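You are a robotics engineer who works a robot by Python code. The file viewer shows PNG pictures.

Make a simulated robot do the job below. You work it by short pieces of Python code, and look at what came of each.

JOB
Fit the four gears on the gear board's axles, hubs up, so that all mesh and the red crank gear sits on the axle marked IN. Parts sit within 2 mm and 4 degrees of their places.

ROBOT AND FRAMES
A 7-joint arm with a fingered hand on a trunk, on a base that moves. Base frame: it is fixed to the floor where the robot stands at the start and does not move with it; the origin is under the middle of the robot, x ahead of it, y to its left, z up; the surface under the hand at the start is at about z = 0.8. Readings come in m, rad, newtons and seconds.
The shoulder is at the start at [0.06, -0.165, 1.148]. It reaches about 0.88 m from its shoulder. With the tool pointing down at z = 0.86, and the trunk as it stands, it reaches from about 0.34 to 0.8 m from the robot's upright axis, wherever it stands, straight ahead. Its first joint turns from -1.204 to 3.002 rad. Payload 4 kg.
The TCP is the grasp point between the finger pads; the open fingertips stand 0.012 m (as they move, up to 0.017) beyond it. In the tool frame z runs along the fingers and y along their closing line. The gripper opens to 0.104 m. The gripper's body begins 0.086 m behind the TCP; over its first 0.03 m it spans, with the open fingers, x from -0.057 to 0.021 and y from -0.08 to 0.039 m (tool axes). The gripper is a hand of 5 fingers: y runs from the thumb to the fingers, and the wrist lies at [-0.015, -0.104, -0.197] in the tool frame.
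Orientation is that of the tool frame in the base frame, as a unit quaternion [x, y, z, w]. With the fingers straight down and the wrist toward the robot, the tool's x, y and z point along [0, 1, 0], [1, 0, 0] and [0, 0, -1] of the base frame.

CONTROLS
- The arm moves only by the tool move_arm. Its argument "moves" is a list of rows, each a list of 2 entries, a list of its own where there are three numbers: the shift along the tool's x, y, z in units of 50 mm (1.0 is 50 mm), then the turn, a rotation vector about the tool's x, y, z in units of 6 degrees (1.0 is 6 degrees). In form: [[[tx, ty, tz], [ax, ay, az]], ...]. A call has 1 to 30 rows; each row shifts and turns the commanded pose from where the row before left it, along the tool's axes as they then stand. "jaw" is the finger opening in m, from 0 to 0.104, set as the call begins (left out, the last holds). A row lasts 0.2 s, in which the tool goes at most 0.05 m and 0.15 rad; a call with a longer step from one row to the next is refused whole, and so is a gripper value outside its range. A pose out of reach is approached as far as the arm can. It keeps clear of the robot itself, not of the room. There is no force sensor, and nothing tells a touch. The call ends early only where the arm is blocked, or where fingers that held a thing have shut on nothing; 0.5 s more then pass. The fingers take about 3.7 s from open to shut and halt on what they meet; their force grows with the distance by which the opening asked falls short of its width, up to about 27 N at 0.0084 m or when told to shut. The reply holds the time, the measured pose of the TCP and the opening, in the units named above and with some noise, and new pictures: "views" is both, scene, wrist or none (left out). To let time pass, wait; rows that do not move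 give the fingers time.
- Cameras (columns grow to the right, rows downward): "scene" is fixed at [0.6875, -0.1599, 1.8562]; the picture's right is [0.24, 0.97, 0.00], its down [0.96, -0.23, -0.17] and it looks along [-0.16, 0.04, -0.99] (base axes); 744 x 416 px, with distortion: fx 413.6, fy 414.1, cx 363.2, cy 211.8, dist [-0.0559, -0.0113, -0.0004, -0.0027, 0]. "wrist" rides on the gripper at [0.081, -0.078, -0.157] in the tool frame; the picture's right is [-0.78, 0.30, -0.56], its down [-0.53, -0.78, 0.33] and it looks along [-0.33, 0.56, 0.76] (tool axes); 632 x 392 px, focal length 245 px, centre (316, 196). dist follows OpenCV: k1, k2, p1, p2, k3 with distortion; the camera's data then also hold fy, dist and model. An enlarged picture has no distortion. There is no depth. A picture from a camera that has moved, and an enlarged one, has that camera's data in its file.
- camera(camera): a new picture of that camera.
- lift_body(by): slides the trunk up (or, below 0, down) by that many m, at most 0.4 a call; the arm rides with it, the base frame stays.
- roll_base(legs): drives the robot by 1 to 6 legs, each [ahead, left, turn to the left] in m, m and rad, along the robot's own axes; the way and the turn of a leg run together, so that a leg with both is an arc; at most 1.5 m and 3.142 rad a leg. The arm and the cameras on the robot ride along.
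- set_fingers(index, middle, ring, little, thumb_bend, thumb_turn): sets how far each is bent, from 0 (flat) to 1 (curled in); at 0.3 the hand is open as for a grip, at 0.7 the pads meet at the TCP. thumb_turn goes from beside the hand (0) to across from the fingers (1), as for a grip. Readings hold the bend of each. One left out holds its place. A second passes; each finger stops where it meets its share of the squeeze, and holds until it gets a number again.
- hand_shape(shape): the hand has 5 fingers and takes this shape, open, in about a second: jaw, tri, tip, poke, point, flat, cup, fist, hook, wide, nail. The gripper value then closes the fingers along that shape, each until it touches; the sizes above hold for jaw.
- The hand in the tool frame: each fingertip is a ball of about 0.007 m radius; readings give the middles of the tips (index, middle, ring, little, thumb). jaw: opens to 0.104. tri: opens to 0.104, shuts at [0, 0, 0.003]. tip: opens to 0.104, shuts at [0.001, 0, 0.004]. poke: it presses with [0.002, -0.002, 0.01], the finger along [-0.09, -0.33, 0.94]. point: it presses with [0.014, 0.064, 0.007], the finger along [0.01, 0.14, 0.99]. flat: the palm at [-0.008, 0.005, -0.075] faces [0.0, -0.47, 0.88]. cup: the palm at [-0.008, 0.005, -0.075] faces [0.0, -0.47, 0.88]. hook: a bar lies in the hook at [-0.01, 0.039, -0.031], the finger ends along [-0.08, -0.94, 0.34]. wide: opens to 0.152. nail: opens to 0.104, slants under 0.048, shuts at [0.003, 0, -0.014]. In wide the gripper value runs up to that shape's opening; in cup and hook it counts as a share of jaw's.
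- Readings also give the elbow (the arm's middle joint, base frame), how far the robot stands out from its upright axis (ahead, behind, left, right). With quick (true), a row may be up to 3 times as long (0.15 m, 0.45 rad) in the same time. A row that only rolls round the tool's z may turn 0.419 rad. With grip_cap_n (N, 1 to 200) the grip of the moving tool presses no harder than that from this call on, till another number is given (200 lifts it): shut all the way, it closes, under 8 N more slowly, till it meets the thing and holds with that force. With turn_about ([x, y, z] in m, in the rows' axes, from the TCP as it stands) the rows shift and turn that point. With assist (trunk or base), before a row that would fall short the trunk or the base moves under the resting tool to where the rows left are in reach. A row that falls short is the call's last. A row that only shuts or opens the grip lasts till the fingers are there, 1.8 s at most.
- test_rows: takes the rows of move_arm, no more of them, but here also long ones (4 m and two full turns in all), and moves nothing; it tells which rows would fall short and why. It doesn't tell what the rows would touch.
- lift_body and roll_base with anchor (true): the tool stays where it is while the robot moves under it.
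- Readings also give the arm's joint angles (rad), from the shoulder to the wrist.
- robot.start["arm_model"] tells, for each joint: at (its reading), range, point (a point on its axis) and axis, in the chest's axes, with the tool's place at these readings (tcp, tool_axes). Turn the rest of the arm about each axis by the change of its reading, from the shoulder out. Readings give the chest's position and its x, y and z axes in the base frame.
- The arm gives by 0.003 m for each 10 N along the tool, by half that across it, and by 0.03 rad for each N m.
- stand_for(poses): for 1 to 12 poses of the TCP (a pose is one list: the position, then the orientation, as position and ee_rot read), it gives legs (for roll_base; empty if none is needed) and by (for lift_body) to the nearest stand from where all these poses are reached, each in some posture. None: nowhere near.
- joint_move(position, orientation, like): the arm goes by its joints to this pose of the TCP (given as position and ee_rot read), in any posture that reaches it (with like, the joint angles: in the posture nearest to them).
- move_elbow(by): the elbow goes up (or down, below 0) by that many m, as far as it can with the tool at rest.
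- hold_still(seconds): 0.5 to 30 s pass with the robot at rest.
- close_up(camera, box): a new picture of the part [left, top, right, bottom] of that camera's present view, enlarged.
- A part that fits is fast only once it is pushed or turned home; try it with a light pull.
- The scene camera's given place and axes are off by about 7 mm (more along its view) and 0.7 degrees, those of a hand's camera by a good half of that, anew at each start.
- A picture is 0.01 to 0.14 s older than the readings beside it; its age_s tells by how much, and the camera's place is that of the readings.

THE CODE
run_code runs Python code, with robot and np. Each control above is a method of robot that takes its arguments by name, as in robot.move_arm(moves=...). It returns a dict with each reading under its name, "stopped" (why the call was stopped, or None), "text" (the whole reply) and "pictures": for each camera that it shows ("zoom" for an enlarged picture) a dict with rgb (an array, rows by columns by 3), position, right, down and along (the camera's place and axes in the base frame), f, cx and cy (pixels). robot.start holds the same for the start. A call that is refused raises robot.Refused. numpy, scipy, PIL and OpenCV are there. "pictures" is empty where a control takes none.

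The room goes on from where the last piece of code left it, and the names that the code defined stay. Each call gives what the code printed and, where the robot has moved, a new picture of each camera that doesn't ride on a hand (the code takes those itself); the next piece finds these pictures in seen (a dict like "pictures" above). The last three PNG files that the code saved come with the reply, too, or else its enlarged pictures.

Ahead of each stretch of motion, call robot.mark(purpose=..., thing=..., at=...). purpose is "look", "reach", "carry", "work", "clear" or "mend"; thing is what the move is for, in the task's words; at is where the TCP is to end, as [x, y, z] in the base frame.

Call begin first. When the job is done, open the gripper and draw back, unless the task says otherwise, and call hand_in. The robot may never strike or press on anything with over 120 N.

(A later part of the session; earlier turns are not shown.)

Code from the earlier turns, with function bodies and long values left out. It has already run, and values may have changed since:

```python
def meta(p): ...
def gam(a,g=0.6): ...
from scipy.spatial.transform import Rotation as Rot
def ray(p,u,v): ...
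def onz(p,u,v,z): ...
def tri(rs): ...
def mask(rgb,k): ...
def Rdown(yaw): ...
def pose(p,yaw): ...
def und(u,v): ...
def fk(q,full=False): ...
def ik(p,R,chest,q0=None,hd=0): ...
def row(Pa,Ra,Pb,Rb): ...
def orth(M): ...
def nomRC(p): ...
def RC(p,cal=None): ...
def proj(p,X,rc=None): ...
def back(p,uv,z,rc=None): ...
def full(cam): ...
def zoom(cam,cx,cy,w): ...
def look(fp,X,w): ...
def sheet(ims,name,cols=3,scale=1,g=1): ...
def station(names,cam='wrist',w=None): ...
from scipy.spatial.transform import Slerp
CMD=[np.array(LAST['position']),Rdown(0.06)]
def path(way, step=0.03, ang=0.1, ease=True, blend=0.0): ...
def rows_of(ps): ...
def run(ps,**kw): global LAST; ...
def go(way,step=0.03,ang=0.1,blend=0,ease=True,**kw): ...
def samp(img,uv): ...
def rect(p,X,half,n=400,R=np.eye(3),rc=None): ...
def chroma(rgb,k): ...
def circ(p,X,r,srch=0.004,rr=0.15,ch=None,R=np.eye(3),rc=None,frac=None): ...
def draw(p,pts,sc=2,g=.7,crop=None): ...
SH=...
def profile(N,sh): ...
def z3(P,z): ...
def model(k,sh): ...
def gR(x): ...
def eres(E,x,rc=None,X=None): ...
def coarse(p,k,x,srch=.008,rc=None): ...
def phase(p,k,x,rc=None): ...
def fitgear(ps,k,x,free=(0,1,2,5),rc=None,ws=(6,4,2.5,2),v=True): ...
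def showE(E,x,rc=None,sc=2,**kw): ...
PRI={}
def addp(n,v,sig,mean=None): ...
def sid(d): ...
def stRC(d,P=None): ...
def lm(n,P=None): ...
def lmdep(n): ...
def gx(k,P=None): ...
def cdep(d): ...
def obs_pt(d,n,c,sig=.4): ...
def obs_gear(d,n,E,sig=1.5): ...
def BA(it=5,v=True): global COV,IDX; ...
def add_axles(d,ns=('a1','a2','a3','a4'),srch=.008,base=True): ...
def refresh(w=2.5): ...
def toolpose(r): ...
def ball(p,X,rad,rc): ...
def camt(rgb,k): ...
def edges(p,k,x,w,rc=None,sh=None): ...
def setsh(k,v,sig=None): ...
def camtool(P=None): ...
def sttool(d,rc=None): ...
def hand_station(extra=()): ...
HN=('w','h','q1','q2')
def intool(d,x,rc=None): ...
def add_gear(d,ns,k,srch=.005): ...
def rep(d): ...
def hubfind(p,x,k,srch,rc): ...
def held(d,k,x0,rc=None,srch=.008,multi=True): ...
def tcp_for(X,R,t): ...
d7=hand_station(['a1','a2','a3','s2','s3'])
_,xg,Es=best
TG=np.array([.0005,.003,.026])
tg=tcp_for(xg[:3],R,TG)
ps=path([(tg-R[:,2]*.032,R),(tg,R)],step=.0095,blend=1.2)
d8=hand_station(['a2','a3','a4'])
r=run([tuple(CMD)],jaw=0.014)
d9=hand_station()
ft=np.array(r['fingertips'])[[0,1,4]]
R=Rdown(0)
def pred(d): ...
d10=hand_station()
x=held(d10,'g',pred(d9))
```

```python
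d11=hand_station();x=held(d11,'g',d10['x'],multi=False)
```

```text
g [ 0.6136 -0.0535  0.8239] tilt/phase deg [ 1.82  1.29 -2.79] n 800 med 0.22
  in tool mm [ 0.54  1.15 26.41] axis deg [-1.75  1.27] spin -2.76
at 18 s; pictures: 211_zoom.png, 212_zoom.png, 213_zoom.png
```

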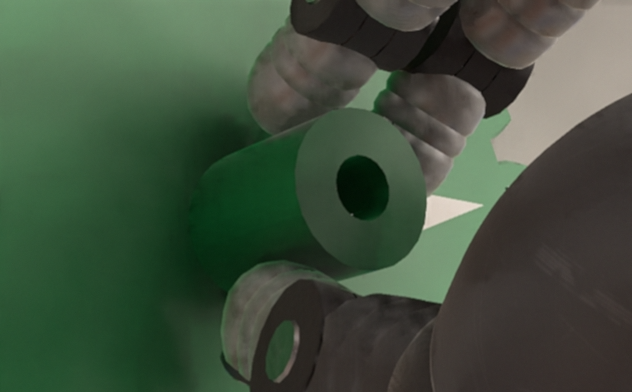

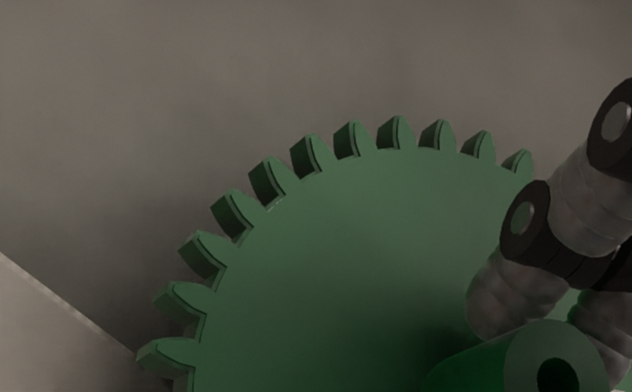

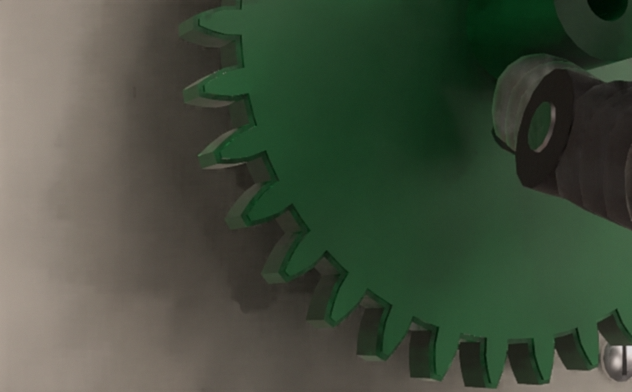

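```python
def level(R,d):
    a=R@d['R'][:,2];v=np.cross(a,[0,0,1.]);n=np.linalg.norm(v)
    return Rot.from_rotvec(v*np.arcsin(n)/max(n,1e-9)).as_matrix()@R
CMD[0]+=np.array([-.0002,.0004,0])
R=level(Rdown(0),d11);hov=tcp_for(lm('t4')+[0,0,.006],R,d11['t'])
ps=path([(np.r_[CMD[0][:2]+[-.005,.002],hov[2]+.009],R),(hov+[0,0,.009],R),(hov,R)],step=.016,blend=1.1);print(np.array([p+R@d11['t'] for p,_ in ps]))
r=run(ps)
d12=hand_station(['a1','a2','a3','s3'])
ims=add_axles(d12,srch=.004);BA(3,v=['wrist','zb','a4','a3',sid(d12)])
x=held(d12,'g',pred(d11));rep(d12);print('gear - axle tip mm',(x[:3]-lm('t4'))*1e3)
sheet([d12['full'],showE(d12['Es'][0],x,stRC(d12),1)]+ims,'a.png',3)
```

```text
[[ 0.613  -0.0517  0.83  ]
 [ 0.6115 -0.0511  0.8397]
 [ 0.6065 -0.0493  0.8509]
 [ 0.597  -0.0461  0.8564]
 [ 0.5835 -0.0416  0.857 ]
 [ 0.5696 -0.0369  0.857 ]
 [ 0.5556 -0.0323  0.857 ]
 [ 0.5417 -0.0277  0.857 ]
 [ 0.5292 -0.0235  0.8554]
 [ 0.5224 -0.0212  0.8528]
 [ 0.5223 -0.0212  0.848 ]]
t 21.2 stopped None pos [0.5201, -0.0218, 0.8732] err mm [-0.5 -0.8 -1.1] deg [ 0.13 -0.02  0.  ] open 0.0144 q [0.918, 0.524, -1.216, 2.29, 0.424, -1.873, 1.342] chest [0.0912, -0.0162, 1.1481]
   tips [[0.0081, 0.0138, 0.0045], [-0.0093, 0.0142, 0.0037], [-0.0257, -0.007, -0.0596], [-0.0363, -0.0083, -0.0645], [0.0006, -0.0162, 0.0025]] [0.64, 0.65, 0.98, 0.99, 0.64, 1.0]
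a1 [-1.23 -0.97  0.  ] 0.42 [-1.   -0.69  0.  ] 0.69
a2 [-1.23 -0.53  0.  ] 0.43 [-1.02 -0.43  0.  ] 0.88
a3 [-0.57 -0.34  0.  ] 0.72 [-0.83 -0.26  0.  ] 1.0
wrist [ 0.22 -0.71 -2.06  1.96 -0.98  5.85] +- [0.98 1.12 2.8  1.87 1.33 2.55]
zb [810.8] +- [2.5]
a4 [522.47 -21.64] +- [1.4  1.56]
a3 [509.33  46.59] +- [1.42 1.56]
st12 [ 0.42  0.12  0.57  0.89  0.43 -0.81] +- [0.44 0.51 0.38 1.6  1.65 1.16]
g [ 0.5208 -0.0205  0.8457] tilt/phase deg [ 3.8   1.44 -4.78] n 795 med 0.39
  in tool mm [ 1.21  0.85 27.46] axis deg [-5.35  2.61] spin -4.71
tool [ 0.5194 -0.021   0.8732] -cmd mm [-1.18 -0.06 -1.18] deg [0.2  0.09 0.05]
gear - axle tip mm [-1.6571  1.0912  4.4774]
at 21 s; pictures: scene, a.png
```

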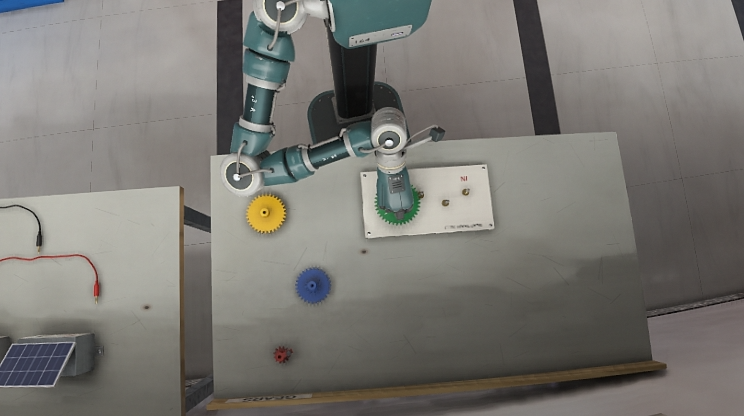

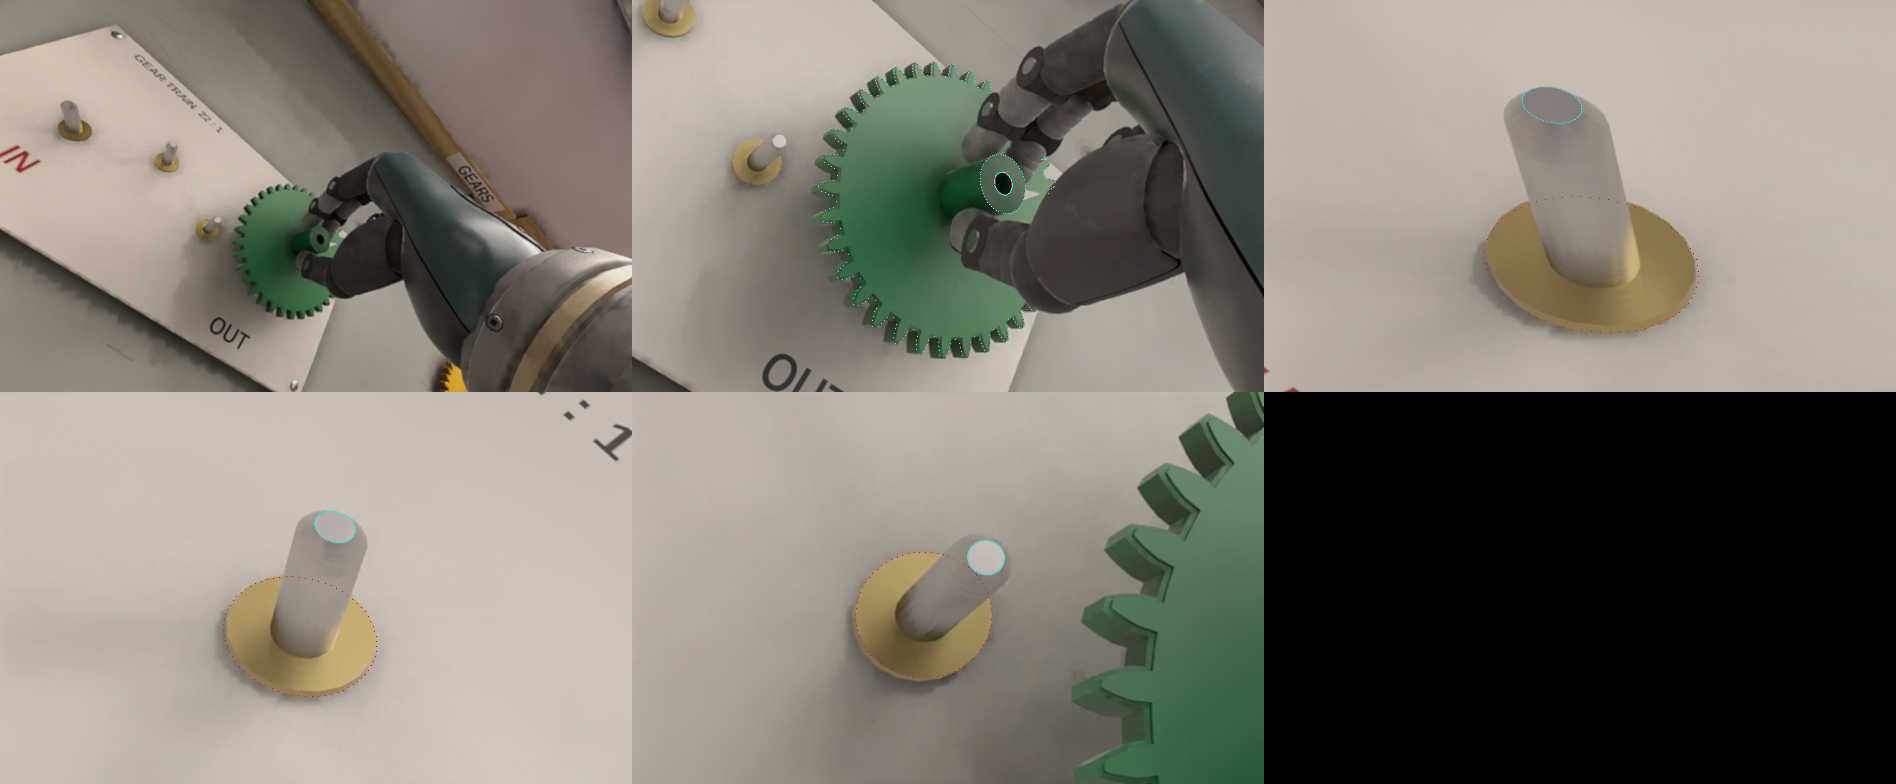

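```python
CMD[0]=sttool(d12)[0]
def drift(d,dprev,f):
    rv=Rot.from_matrix(d['R']@dprev['R'].T).as_rotvec()
    return dict(t=d['t']+f*(d['t']-dprev['t']),R=Rot.from_rotvec(rv*f).as_matrix()@d['R'])
dd=drift(d12,d11,.3)
R=level(CMD[1],dd);top=tcp_for(lm('t4'),R,dd['t'])
Rm=Slerp([0,1],Rot.from_matrix([CMD[1],R]))(.6).as_matrix()
ps=[(tcp_for(.4*d12['x'][:3]+.6*(lm('t4')+[0,0,.003]),Rm,dd['t']),Rm)]+[(top+[0,0,z*1e-3],R) for z in(2.5,.5,-2,-5,-9,-12)]
run(ps)
d13=hand_station(['a1','a2','a3'])
ims=add_axles(d13,srch=.004,base=False);BA(2,v=False)
x=held(d13,'g',pred(dd));rep(d13);print('gear - axle tip mm',(x[:3]-lm('t4'))*1e3)
sheet([showE(E,x,stRC(d13),1.4) for E in d13['Es'][:2]],'a.png',2)
```

```text
t 23.1 stopped None pos [0.5202, -0.0213, 0.8563] err mm [-0.1 -1.4 -0.6] deg [ 0.3  -0.09 -0.18] open 0.0137 q [0.92, 0.489, -1.299, 2.255, 0.332, -1.906, 1.333] chest [0.0911, -0.0161, 1.1481]
   tips [[0.0094, 0.0142, 0.0035], [-0.0093, 0.0142, 0.0037], [-0.0257, -0.007, -0.0596], [-0.0369, -0.0088, -0.0655], [0.0006, -0.0162, 0.0025]] [0.64, 0.65, 0.97, 0.99, 0.65, 1.0]
a1 [ 0.54 -0.12  0.  ] 0.44 [0.89 0.25 0.  ] 0.82
a2 [0.51 0.24 0.  ] 0.38 [0.9  0.33 0.  ] 1.0
a3 [0.8  0.36 0.  ] 0.44 [1.   0.36 0.  ] 1.0
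g [ 0.5227 -0.0209  0.8291] tilt/phase deg [ 0.15 -0.03 -2.18] n 796 med 0.36
  in tool mm [ 1.34  0.49 27.15] axis deg [-6.26  3.03] spin -2.04
tool [ 0.5207 -0.0194  0.8562] -cmd mm [ 0.49  0.55 -0.72] deg [ 0.33 -0.08  0.02]
gear - axle tip mm [  0.1191   0.4667 -12.4467]
at 23 s; pictures: scene, a.png
```

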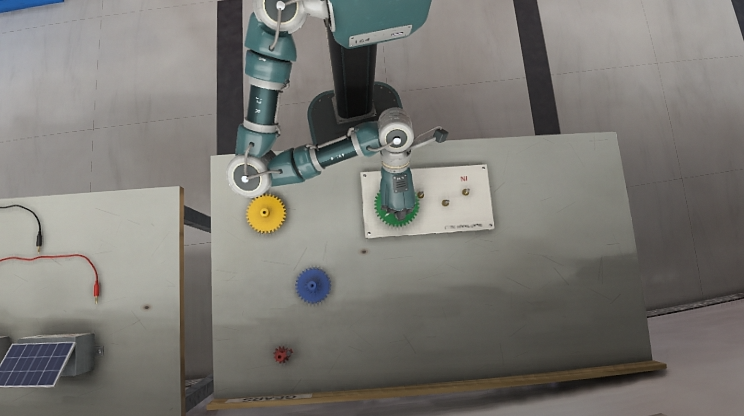

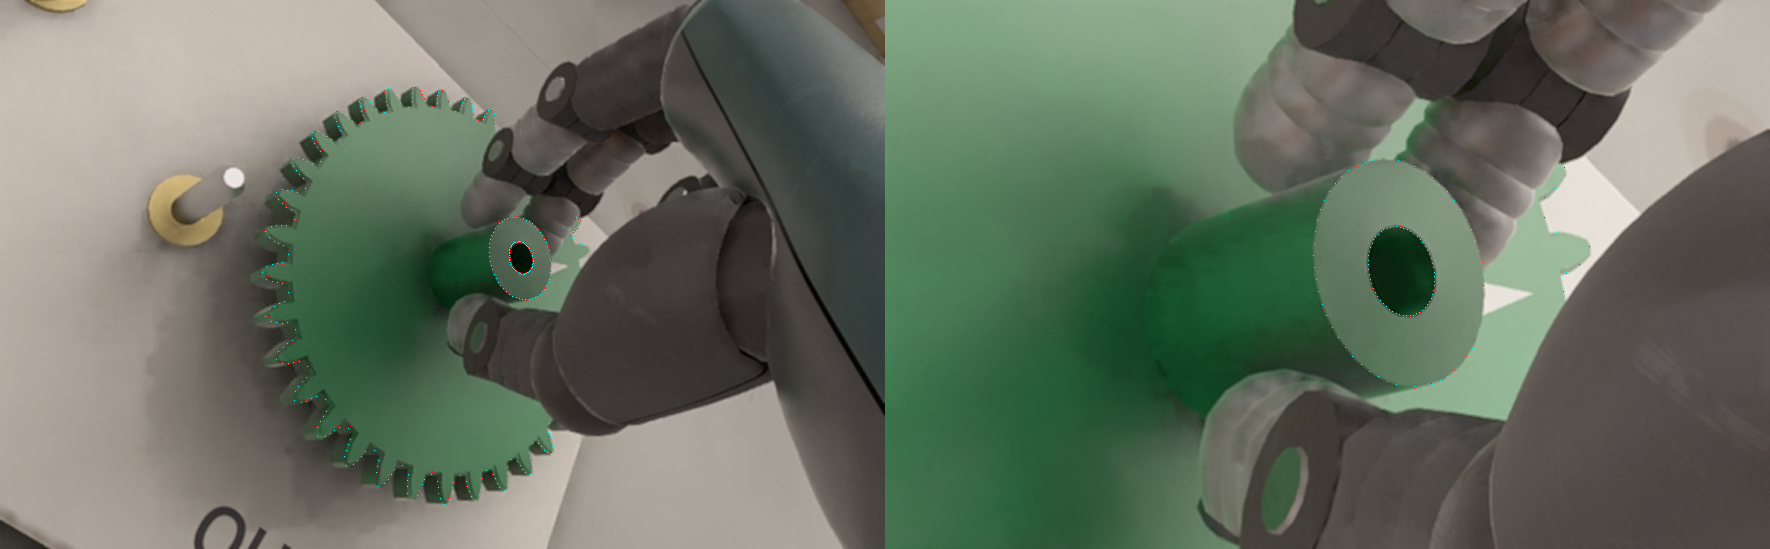

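```python
go([(CMD[0]+[0,-.0003,-(d13['x'][2]-lm('a4')[2])-.0003],CMD[1])],step=.006)
d14=hand_station(['a1','a2','a3'])
ims=add_axles(d14,srch=.004,base=False);BA(2,v=False)
x=held(d14,'g',pred(d13),multi=False);rep(d14);print('gear - axle base mm',(x[:3]-lm('a4'))*1e3)
sheet([showE(E,x,stRC(d14),1.4) for E in d14['Es'][:2]],'a.png',2)
```

```text
t 24.8 stopped None pos [0.5194, -0.0222, 0.8407] err mm [-0.9 -2.   2. ] deg [ 0.45 -0.09 -0.01] open 0.015 q [0.89, 0.501, -1.321, 2.236, 0.293, -1.866, 1.337] chest [0.0907, -0.0169, 1.1471]
   tips [[0.0094, 0.0142, 0.0035], [-0.0086, 0.013, 0.0027], [-0.0255, -0.0072, -0.0581], [-0.0362, -0.0082, -0.0642], [0.0006, -0.0162, 0.0025]] [0.64, 0.65, 0.97, 0.98, 0.64, 1.0]
a1 [-0.34 -1.12  0.  ] 0.6 [-0.57 -1.27  0.  ] 0.9
a2 [-0.97 -1.3   0.  ] 0.36 [-0.57 -1.22  0.  ] 0.99
a3 [-0.47 -1.2   0.  ] 0.57 [-0.56 -1.15  0.  ] 1.0
g [ 0.5226 -0.0215  0.8135] tilt/phase deg [ 0.03  0.07 -3.46] n 811 med 0.38
  in tool mm [ 1.73  0.28 25.65] axis deg [-6.06  3.27] spin -3.31
tool [ 0.5208 -0.0205  0.8391] -cmd mm [ 0.59 -0.32  0.49] deg [ 0.41 -0.22  0.03]
gear - axle base mm [0.1428 0.0801 2.1626]
at 25 s; pictures: scene, a.png
```

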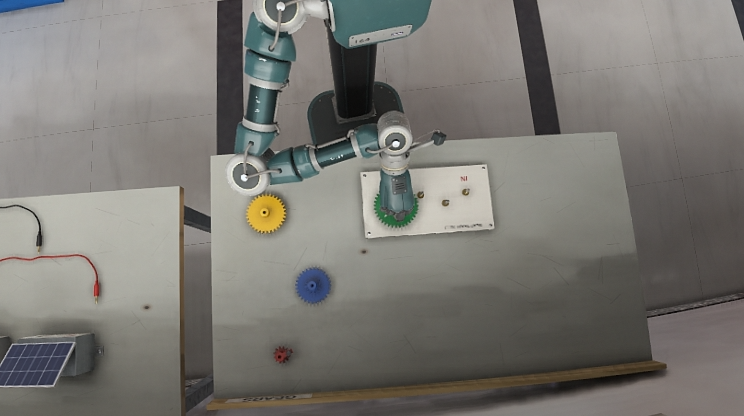

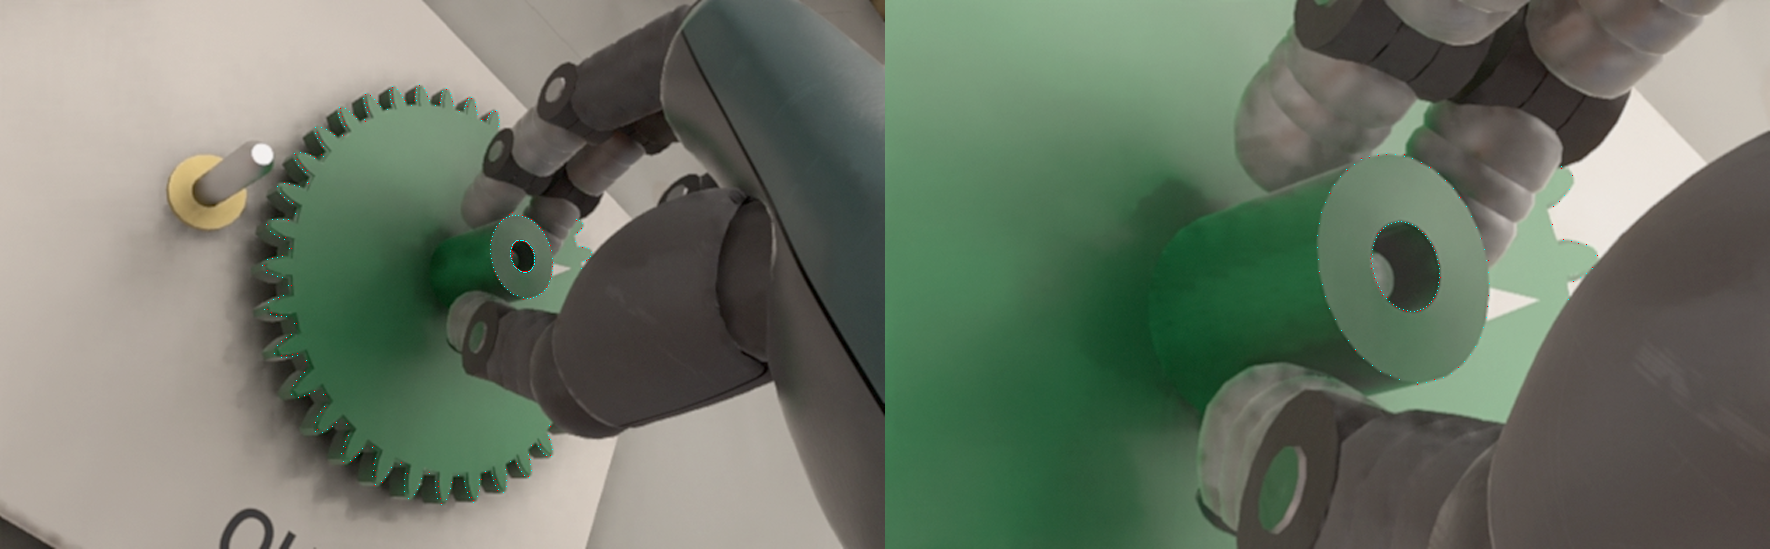

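```python
def outline(N,z,x,dense=4,sh=None):
    P,_,_=profile(N,sh or SH);P=np.concatenate([P+(np.roll(P,-1,0)-P)*f for f in np.arange(dense)/dense]);return z3(P,z)@gR(x).T+x[:3]
def ring(X,r,n=200): t=np.linspace(0,2*np.pi,n);return X+r*np.c_[np.cos(t),np.sin(t),0*t]
rc=stRC(d14);x=d14['x']
p=zoom('wrist',250,260,105);p2=zoom('wrist',290,305,105)
ims=[draw(q,[proj(q,outline(36,z,x),rc) for z in(.0057,0.0003)],sc=1.5,g=.55) for q in(p,p2)]
q=d14['a1'];ims.append(draw(q,[proj(q,ring(lm('a1')+[0,0,z],.009),rc) for z in(.0005,-.0005)],sc=1.5))
q=d14['h'];ims.append(draw(q,[proj(q,ring(lm('t4'),.0022),rc)],sc=3,crop=((370,190),290)))
sheet(ims,'a.png',2)
```

```text
at 25 s; pictures: a.png
```

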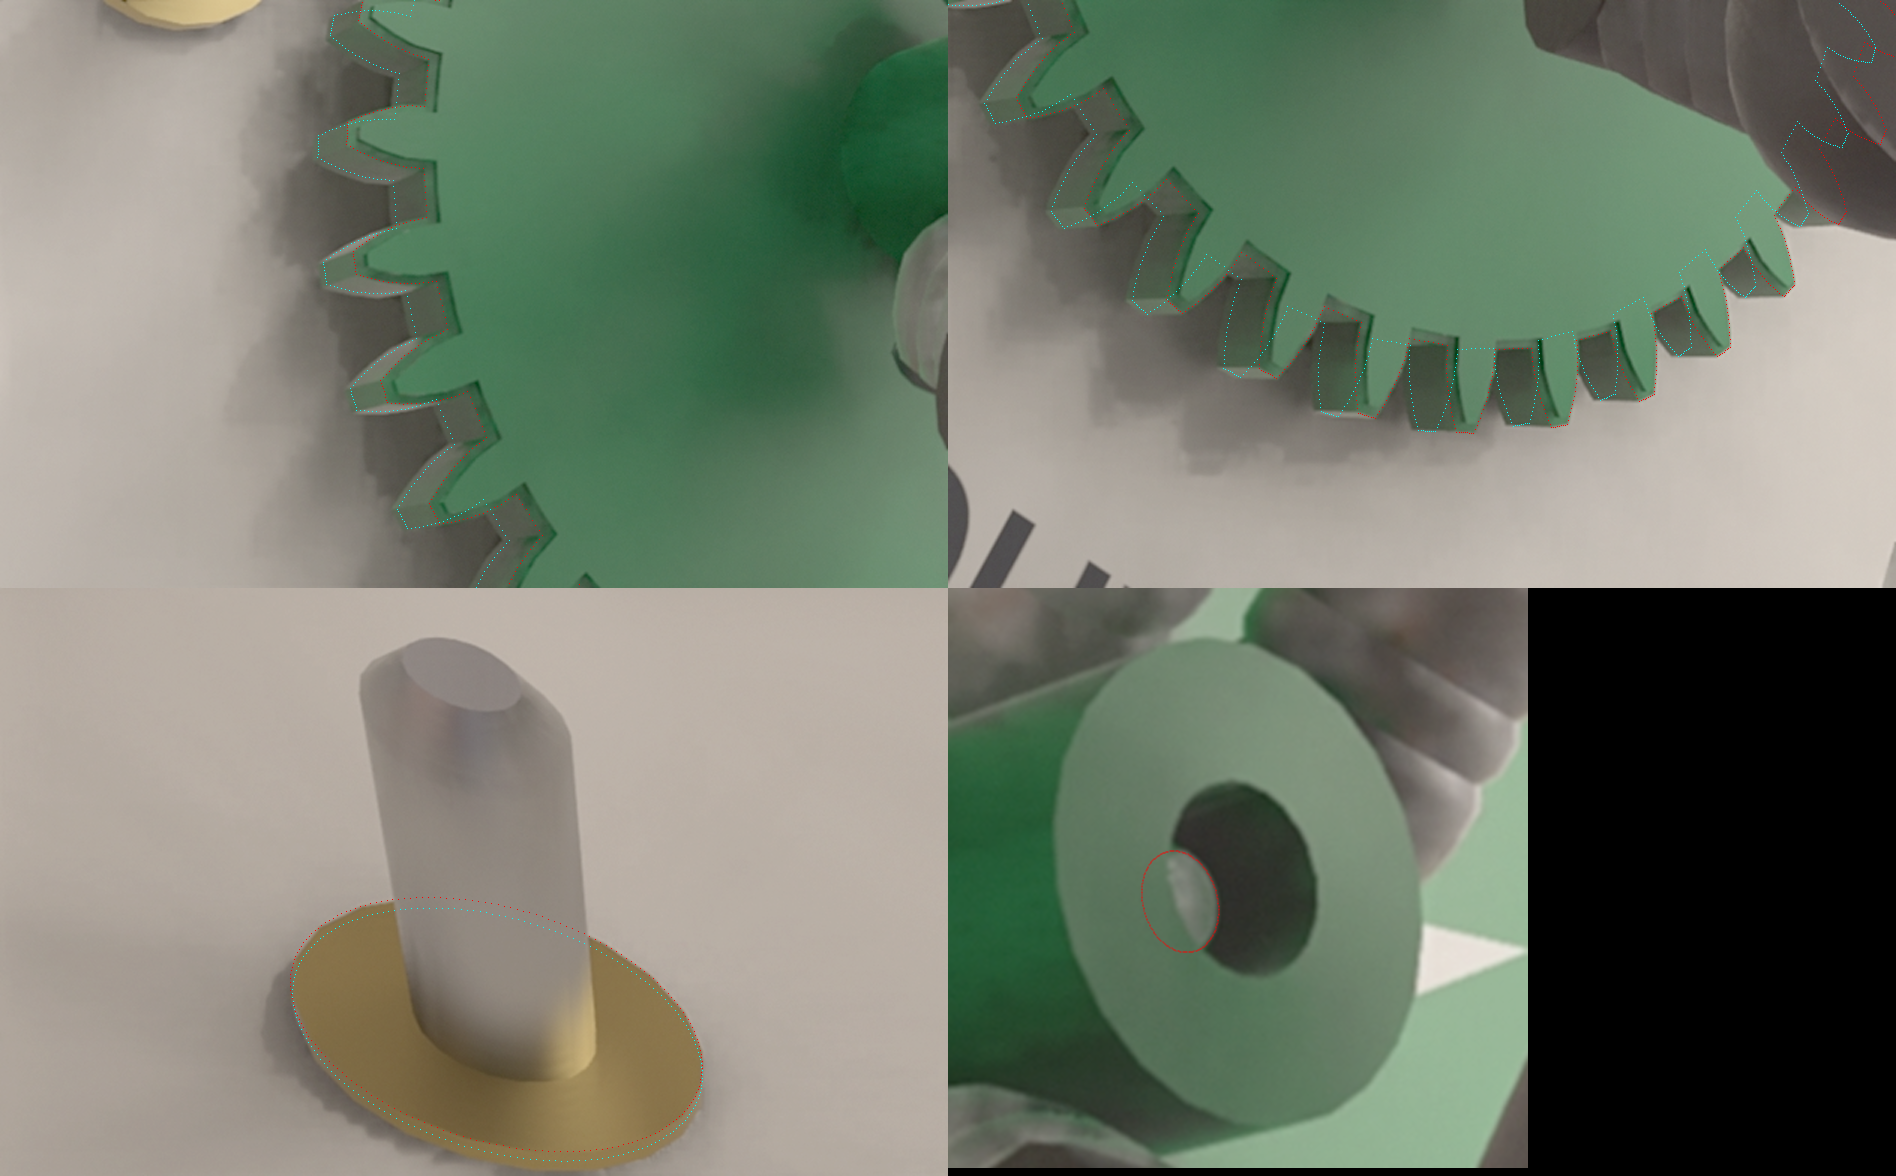

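```python
tg=CMD[0]+[0,0,-.002]
robot.mark(purpose='work',thing='green gear',at=tg.tolist())
run([(CMD[0]+[0,0,-.001],CMD[1]),(tg,CMD[1])])
d15=hand_station(['a1','a2','a3'])
ims=add_axles(d15,srch=.004,base=False);BA(2,v=False)
x=held(d15,'g',d14['x'],multi=False);rep(d15);print('gear - axle base mm',(x[:3]-lm('a4'))*1e3)
sheet([showE(E,x,stRC(d15),1.4) for E in d15['Es'][:2]],'a.png',2)
```

```text
t 25.7 stopped None pos [0.5196, -0.022, 0.8402] err mm [-0.7 -1.8  3.5] deg [ 0.45 -0.09 -0.01] open 0.014 q [0.89, 0.499, -1.321, 2.234, 0.291, -1.864, 1.337] chest [0.0904, -0.0169, 1.1471]
   tips [[0.0094, 0.0142, 0.0035], [-0.0086, 0.013, 0.0027], [-0.0252, -0.006, -0.061], [-0.0366, -0.007, -0.0662], [0.0006, -0.0162, 0.0025]] [0.65, 0.66, 0.99, 1.0, 0.64, 1.0]
a1 [-0.8  -1.28  0.  ] 0.39 [-0.42 -0.96  0.  ] 0.9
a2 [-0.84 -1.02  0.  ] 0.36 [-0.42 -0.93  0.  ] 1.0
a3 [-0.64 -0.9   0.  ] 0.49 [-0.43 -0.91  0.  ] 1.0
g [ 0.5225 -0.0216  0.8136] tilt/phase deg [ 0.05 -0.02 -3.36] n 792 med 0.39
  in tool mm [ 1.54  0.12 25.08] axis deg [-6.08  3.2 ] spin -3.18
tool [ 0.521  -0.0205  0.8387] -cmd mm [ 0.71 -0.28  2.02] deg [ 0.41 -0.23  0.  ]
gear - axle base mm [0.1763 0.111  2.1561]
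at 26 s; pictures: scene, a.png
```

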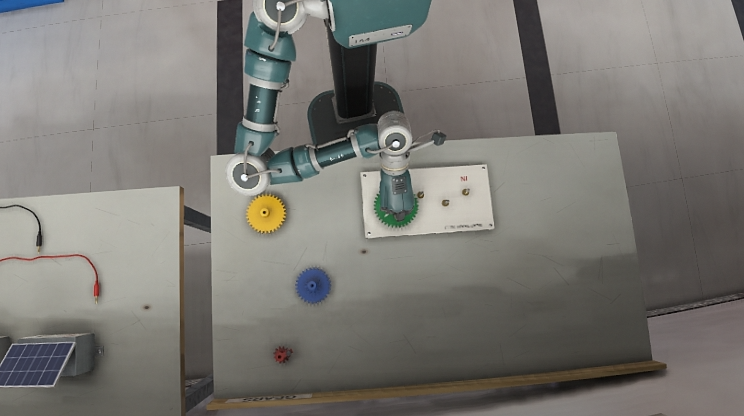

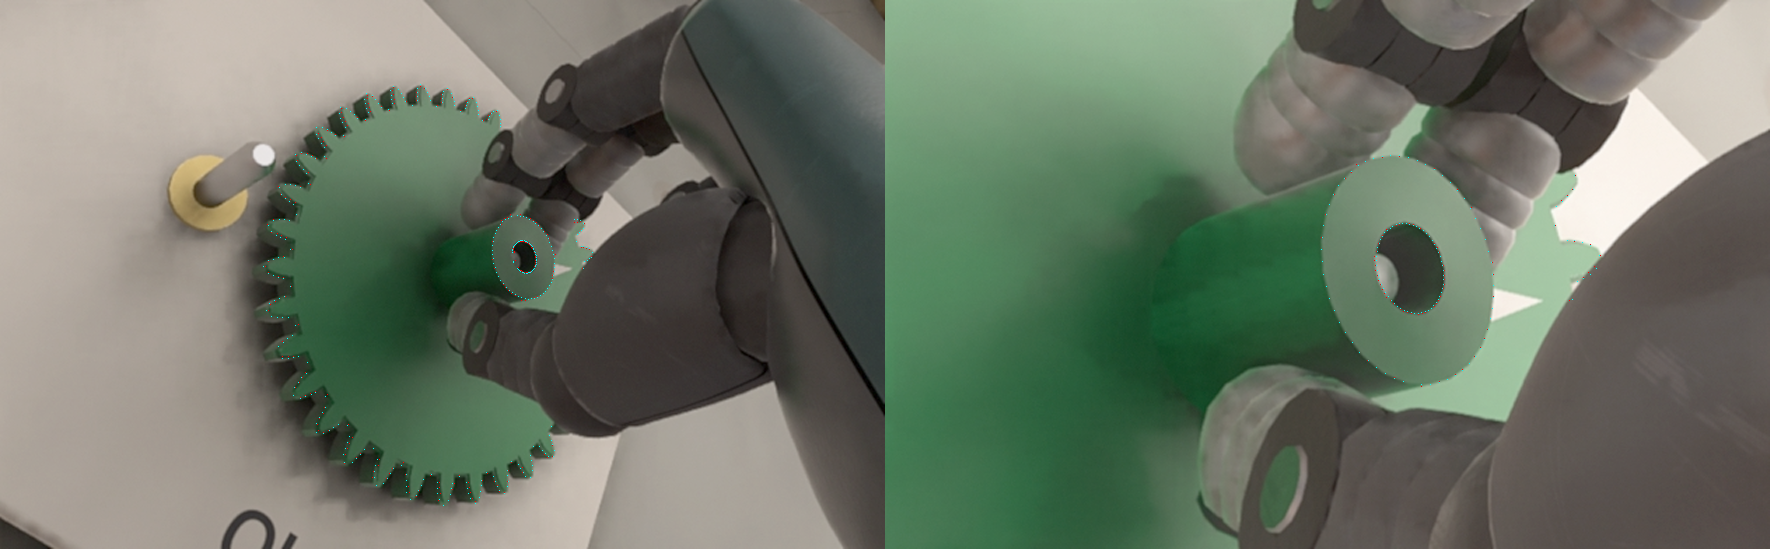

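```python
SEAT=.00216
PRI['zt']=(np.array([.8017]),np.array([.002]))
BA(3,v=['wrist','zt','zb','b','y','r'])
CMD[0]=sttool(d15)[0]+[-.0003,0,-.0025]
R=Rdown(-35);TG=np.array([.0005,.001,.029]);tg=tcp_for(lm('b'),R,TG)
robot.mark(purpose='clear',thing='green gear',at=(CMD[0]+[0,0,.04]).tolist())
ps=[(CMD[0]+[0,0,z*1e-3],CMD[1]) for z in(1,2,3,7,15,26,36)]
run(ps,jaw=.038)
d16=hand_station(['a1','a2','a3']);add_axles(d16,srch=.004,base=False);BA(2,v=False)
x=held(d16,'g',np.r_[lm('a4')+[0,0,SEAT],d15['x'][3:]],multi=False);rep(d16);print('gear - axle base mm',(x[:3]-lm('a4'))*1e3)
CMD[0]=sttool(d16)[0]
ps=path([(CMD[0]+[0.01,-0.01,.008],CMD[1]),(tg+[0,0,.05],R),(tg,R)],step=.028,ang=.1,blend=1.0)
print(np.array([p for p,_ in ps]),robot.test_rows(moves=rows_of(ps))['text'][:100])
robot.mark(purpose='reach',thing='blue gear',at=tg.tolist())
run(ps)
d17=hand_station();x=held(d17,'b',gx('b'));rep(d17)
sheet([d16['w']]+[showE(E,x,stRC(d17),1) for E in d17['Es']],'a.png',3)
```

```text
wrist [ 0.59 -1.04 -4.03  2.59 -1.35  5.15] +- [0.94 1.02 1.79 1.54 1.16 2.07]
zt [800.61] +- [1.43]
zb [812.59] +- [1.44]
b [ 669.31 -267.38  -28.67] +- [1.36 1.27 2.66]
y [ 468.81 -345.1    -6.18] +- [1.52 1.38 2.7 ]
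r [ 814.58 -375.9   112.5 ] +- [1.54 1.41 5.27]
t 27.6 stopped None pos [0.5205, -0.0204, 0.8715] err mm [-0.2  0.2 -0.7] deg [ 0.45 -0.09 -0.01] open 0.0358 q [0.946, 0.482, -1.272, 2.271, 0.37, -1.937, 1.328] chest [0.0912, -0.0169, 1.1466]
   tips [[0.0088, 0.0267, 0.0047], [-0.0093, 0.0257, 0.004], [-0.025, -0.007, -0.0569], [-0.0368, -0.0077, -0.0617], [0.0001, -0.0266, 0.0018]] [0.55, 0.56, 0.96, 0.96, 0.56, 1.0]
a1 [ 0.91 -0.96  0.  ] 0.46 [ 1.26 -0.56  0.  ] 0.83
a2 [ 0.86 -0.81  0.  ] 0.4 [ 1.25 -0.76  0.  ] 0.81
a3 [ 1.06 -0.88  0.  ] 0.61 [ 1.1  -0.88  0.  ] 1.0
g [ 0.5221 -0.021   0.815 ] tilt/phase deg [ 0.13  0.01 -3.37] n 1059 med 0.22
  in tool mm [ 5.16 -2.49 56.46] axis deg [-6.11  3.15] spin -3.25
tool [ 0.5215 -0.0202  0.8717] -cmd mm [ 0.75  0.31 -0.52] deg [ 0.45 -0.15  0.05]
gear - axle base mm [0.2589 0.1494 2.0559]
[[ 0.5268 -0.0256  0.8759]
 [ 0.5361 -0.0395  0.8783]
 [ 0.5495 -0.0615  0.8797]
 [ 0.5626 -0.0841  0.8797]
 [ 0.5756 -0.1067  0.8797]
 [ 0.5887 -0.1294  0.8797]
 [ 0.6017 -0.152   0.8797]
 [ 0.6148 -0.1747  0.8797]
 [ 0.6279 -0.1973  0.8796]
 [ 0.6409 -0.22    0.8796]
 [ 0.654  -0.2426  0.8796]
 [ 0.6639 -0.2598  0.8734]
 [ 0.6681 -0.2671  0.8556]
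 [ 0.6682 -0.2672  0.8382]
 [ 0.6682 -0.2672  0.8296]] every row is in reach
fingertips at the last pose, as now bent (base frame): [[0.694, -0.276, 0.827]
t 31.4 stopped None pos [0.6684, -0.2703, 0.8293] err mm [ 0.2 -3.1 -0.3] deg [-0.06  0.36  0.28] open 0.0358 q [0.864, 0.876, -0.986, 1.803, 0.518, -1.539, 1.36] chest [0.0915, -0.0181, 1.1465]
   tips [[0.0088, 0.0267, 0.0047], [-0.0093, 0.0257, 0.004], [-0.0246, -0.0071, -0.0541], [-0.0368, -0.0077, -0.0617], [0.0001, -0.0266, 0.0018]] [0.55, 0.56, 0.95, 0.96, 0.56, 1.0]
b [ 0.6687 -0.2664  0.8011] tilt/phase deg [ 0.01 -0.04 -1.52] n 757 med 0.21
  in tool mm [ 1.45 -2.21 28.87] axis deg [-0.08 -0.18] spin 33.13
tool [ 0.6698 -0.2688  0.83  ] -cmd mm [ 1.55 -1.62  0.35] deg [0.05 0.15 0.35]
at 31 s; pictures: scene, a.png
```

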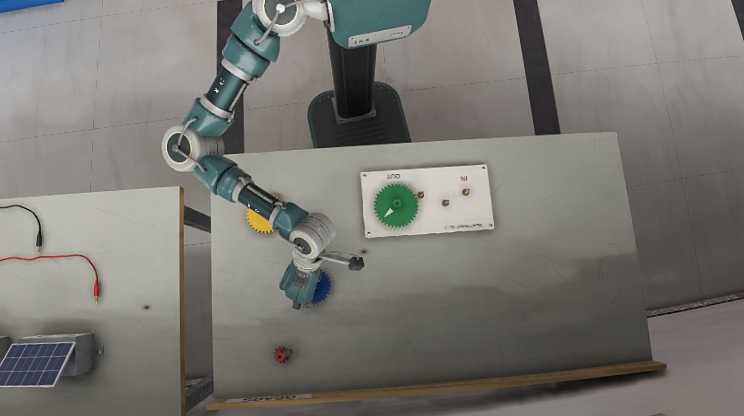

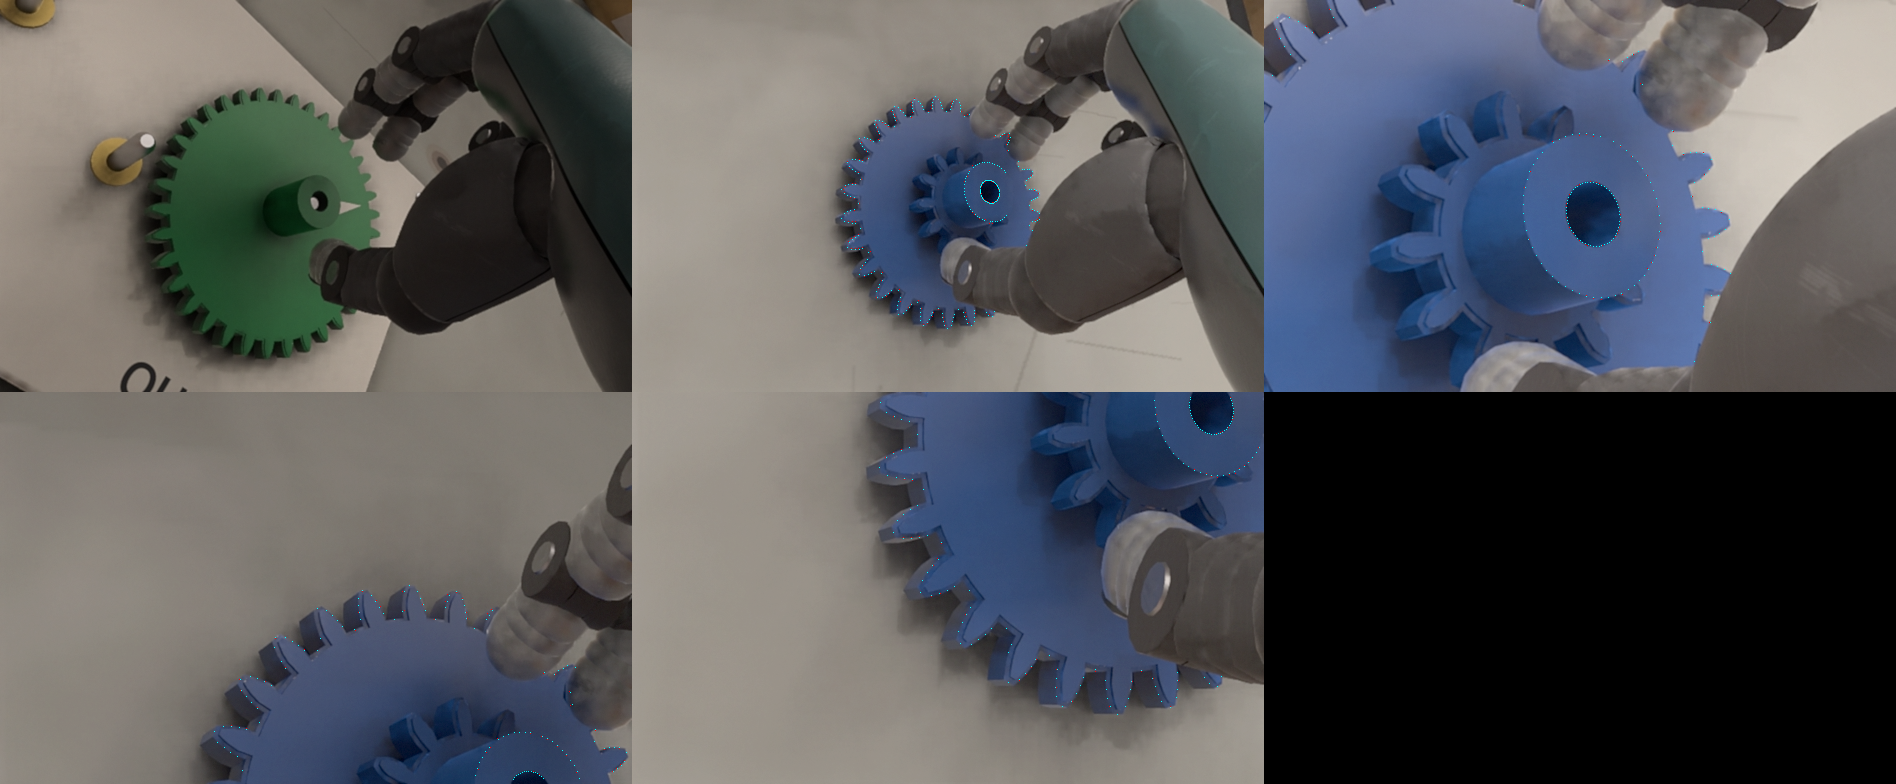

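```python
add_gear(d17,HN,'b');BA(3,v=['wrist','zt','b','y','r',sid(d17)])
x=held(d17,'b',gx('b'),multi=False);rep(d17)
rc=stRC(d17);q=d17['h']
sheet([draw(q,[proj(q,outline(12,z-.001,x),rc),proj(q,ring(x[:3]+[0,0,z],.0105),rc)],sc=2,crop=((250,220),400)) for z in(.0160,.0175)],'a.png',2)
```

```text
b [ 0.6687 -0.2664  0.8011] tilt/phase deg [ 0.    0.   -1.54] n 757 med 0.21
wrist [ 0.29 -1.63 -4.48  2.41 -1.2   5.22] +- [0.83 0.87 1.43 1.32 1.03 1.74]
zt [801.19] +- [1.3]
b [ 669.32 -266.52  -28.64] +- [0.93 1.03 2.22]
y [ 468.94 -344.17   -6.32] +- [0.99 0.97 2.28]
r [ 814.49 -375.    112.4 ] +- [1.09 1.25 5.06]
st17 [ 0.32 -0.38 -0.22 -0.68  0.21 -1.01] +- [0.58 0.52 0.34 1.31 1.12 1.02]
b [ 0.6693 -0.2665  0.8012] tilt/phase deg [ 0.01 -0.01 -1.63] n 757 med 0.22
  in tool mm [ 2.04 -2.05 28.59] axis deg [-0.1  -0.15] spin 33.08
tool [ 0.6699 -0.2693  0.8298] -cmd mm [ 1.73 -2.12  0.21] deg [0.01 0.17 0.29]
at 31 s; pictures: a.png
```

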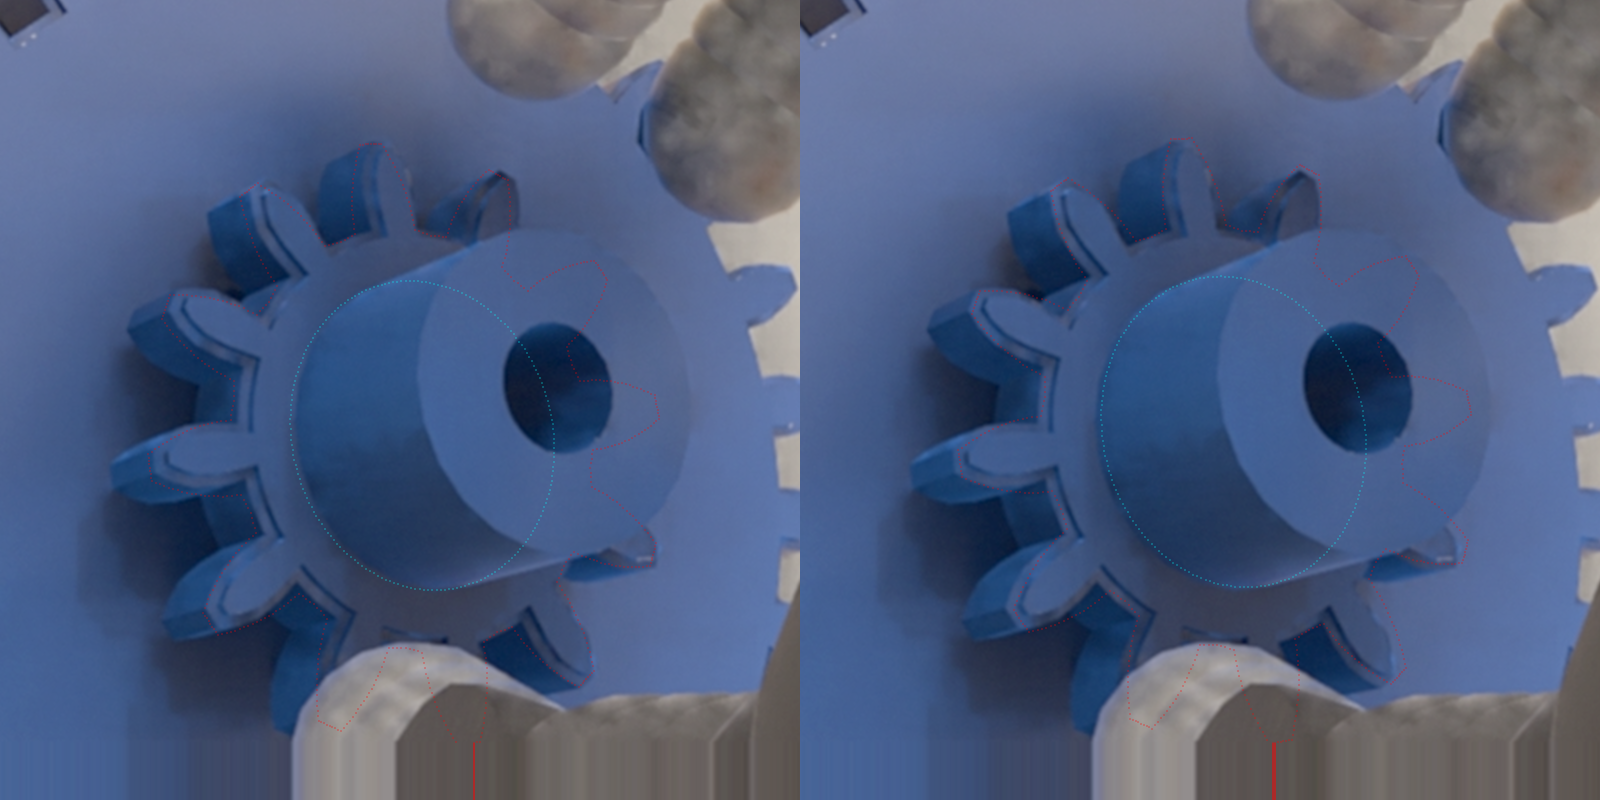

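```python
CMD[0]=sttool(d17)[0]
TG=np.array([.0005,.0012,.029]);tg=tcp_for(d17['x'][:3],CMD[1],TG)
run([(tg,CMD[1]),(tg,CMD[1])],jaw=.014)
d18=hand_station();x=held(d18,'b',gx('b'));rep(d18)
sheet([showE(E,x,stRC(d18),1.4) for E in d18['Es'][:2]],'a.png',2)
```

```text
t 32.3 stopped None pos [0.6665, -0.2668, 0.8304] err mm [-1.6 -0.6  0.2] deg [-0.11  0.2   0.28] open 0.0179 q [0.862, 0.874, -0.988, 1.813, 0.517, -1.548, 1.367] chest [0.0914, -0.018, 1.1466]
   tips [[0.009, 0.0157, 0.0036], [-0.0089, 0.0174, 0.004], [-0.0232, -0.0073, -0.0558], [-0.0362, -0.0079, -0.0624], [0.0009, -0.0157, 0.0029]] [0.62, 0.62, 0.95, 0.96, 0.63, 1.0]
b [ 0.6702 -0.2671  0.8005] tilt/phase deg [-0.02 -0.03 -0.83] n 726 med 0.21
  in tool mm [ 0.44  3.22 29.08] axis deg [-0.09 -0.13] spin 33.84
tool [ 0.6674 -0.2656  0.8296] -cmd mm [-0.65  0.61 -0.64] deg [-0.01  0.13  0.33]
at 32 s; pictures: scene, a.png
```

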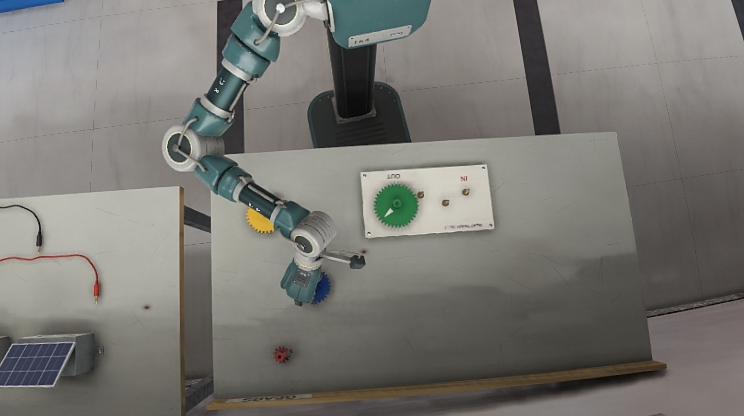

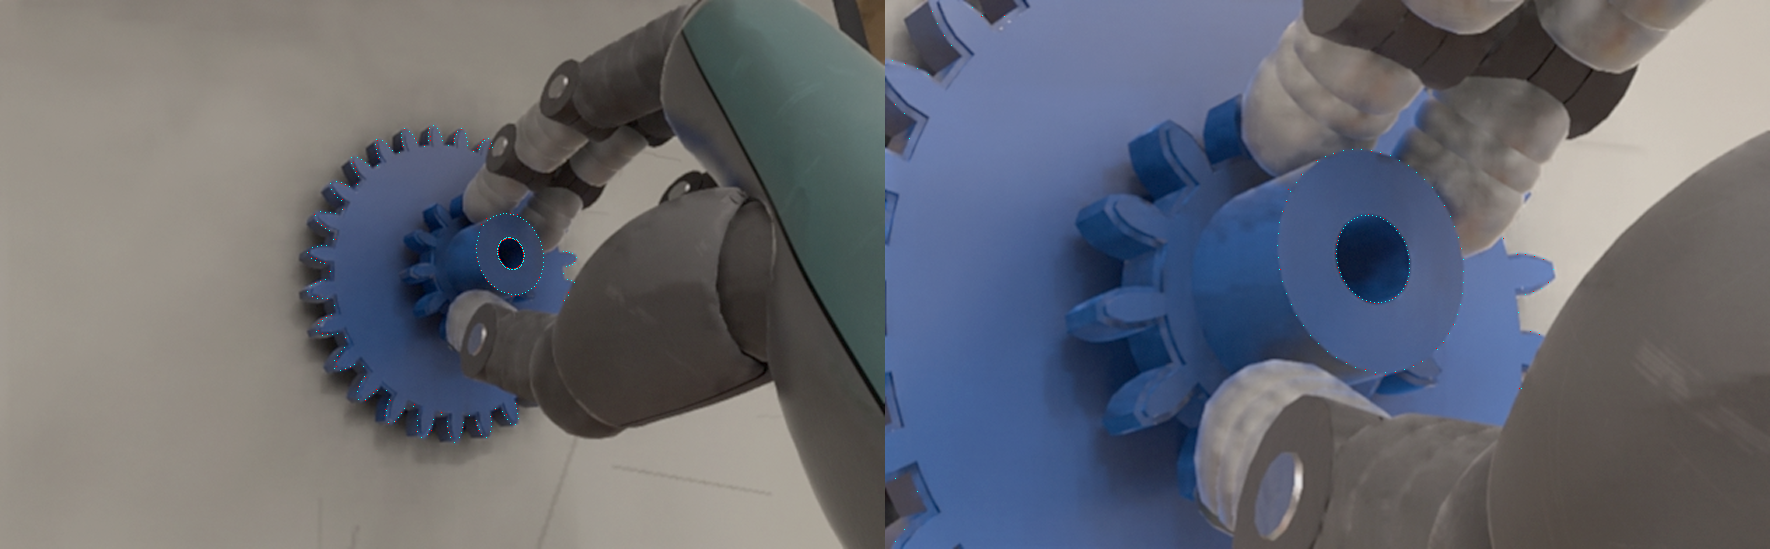

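```python
CMD[0]=CMD[0]+.5*(sttool(d18)[0]-CMD[0])
R=Rdown(-55);t=np.array([.0008,.002,.0305]);hov=tcp_for(lm('t2')+[0,0,.007],R,t)
ps=[tuple(CMD)]+path([(np.r_[CMD[0][:2],hov[2]+.012],CMD[1]),(hov+[0,0,.012],R),(hov,R)],step=.028,blend=1.0)
print(np.array([p+Q@t for p,Q in ps]));tr=robot.test_rows(moves=rows_of(ps+[(hov-[0,0,.04],R)]))['text'];print(tr[:300])
if tr.startswith('every'):
    robot.mark(purpose='carry',thing='blue gear',at=tcp_for(lm('a2')+[0,0,SEAT],R,t).tolist())
    r=run(ps)
    d19=hand_station(['a1','a3','s1','s2','y'])
    ims=add_axles(d19,['a1'],srch=.004);BA(2,v=False)
    x=held(d19,'b',pred(d18));rep(d19);print('gear - axle tip mm',(x[:3]-lm('t2'))*1e3)
    sheet([d19['full'],showE(d19['Es'][0],x,stRC(d19),1)]+ims+[d19.get(n) for n in('a3','s1','s2','y')],'a.png',3)
```

```text
[[ 0.6698 -0.2664  0.7994]
 [ 0.6698 -0.2664  0.8085]
 [ 0.6698 -0.2664  0.8269]
 [ 0.6686 -0.2628  0.8506]
 [ 0.6633 -0.2473  0.8617]
 [ 0.6547 -0.2221  0.8625]
 [ 0.6458 -0.1961  0.8625]
 [ 0.6369 -0.1701  0.8625]
 [ 0.6281 -0.1441  0.8625]
 [ 0.6192 -0.1181  0.8625]
 [ 0.6103 -0.0921  0.8625]
 [ 0.6014 -0.0661  0.8625]
 [ 0.5925 -0.0401  0.8625]
 [ 0.5836 -0.0141  0.8625]
 [ 0.5748  0.0119  0.8625]
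 [ 0.5659  0.0379  0.8625]
 [ 0.557   0.0639  0.8625]
 [ 0.5486  0.0884  0.861 ]
 [ 0.5435  0.1034  0.8585]
 [ 0.5431  0.1045  0.8505]]
every row is in reach
fingertips at the last pose, as now bent (base frame): [[0.557, 0.098, 0.839], [0.543, 0.087, 0.839], [0.516, 0.098, 0.899], [0.506, 0.092, 0.905], [0.531, 0.119, 0.84]]
t 37.5 stopped None pos [0.54, 0.1042, 0.8841] err mm [-1.3 -1.5  3.1] deg [ 0.36 -0.01  0.02] open 0.0158 q [1.524, -0.072, -1.709, 1.623, 1.203, -2.005, 2.613] chest [0.0914, -0.0156, 1.1436]
   tips [[0.0087, 0.0138, 0.0046], [-0.0086, 0.0153, 0.0031], [-0.0246, -0.0052, -0.0624], [-0.0355, -0.007, -0.0669], [-0.0002, -0.0138, 0.0012]] [0.64, 0.65, 0.99, 1.0, 0.64, 1.0]
a1 [-0.19 -2.22  0.  ] 0.82 [-0.16 -2.18  0.  ] 1.0
b [0.542  0.1033 0.8545] tilt/phase deg [  0.28   0.94 -16.19] n 742 med 0.36
  in tool mm [-1.01  2.01 30.08] axis deg [0.81 0.52] spin 38.75
tool [0.5416 0.1053 0.8846] -cmd mm [ 0.33 -0.4   3.55] deg [ 0.32 -0.03  0.05]
gear - axle tip mm [-0.2608 -0.714  10.8057]
at 38 s; pictures: scene, a.png
```

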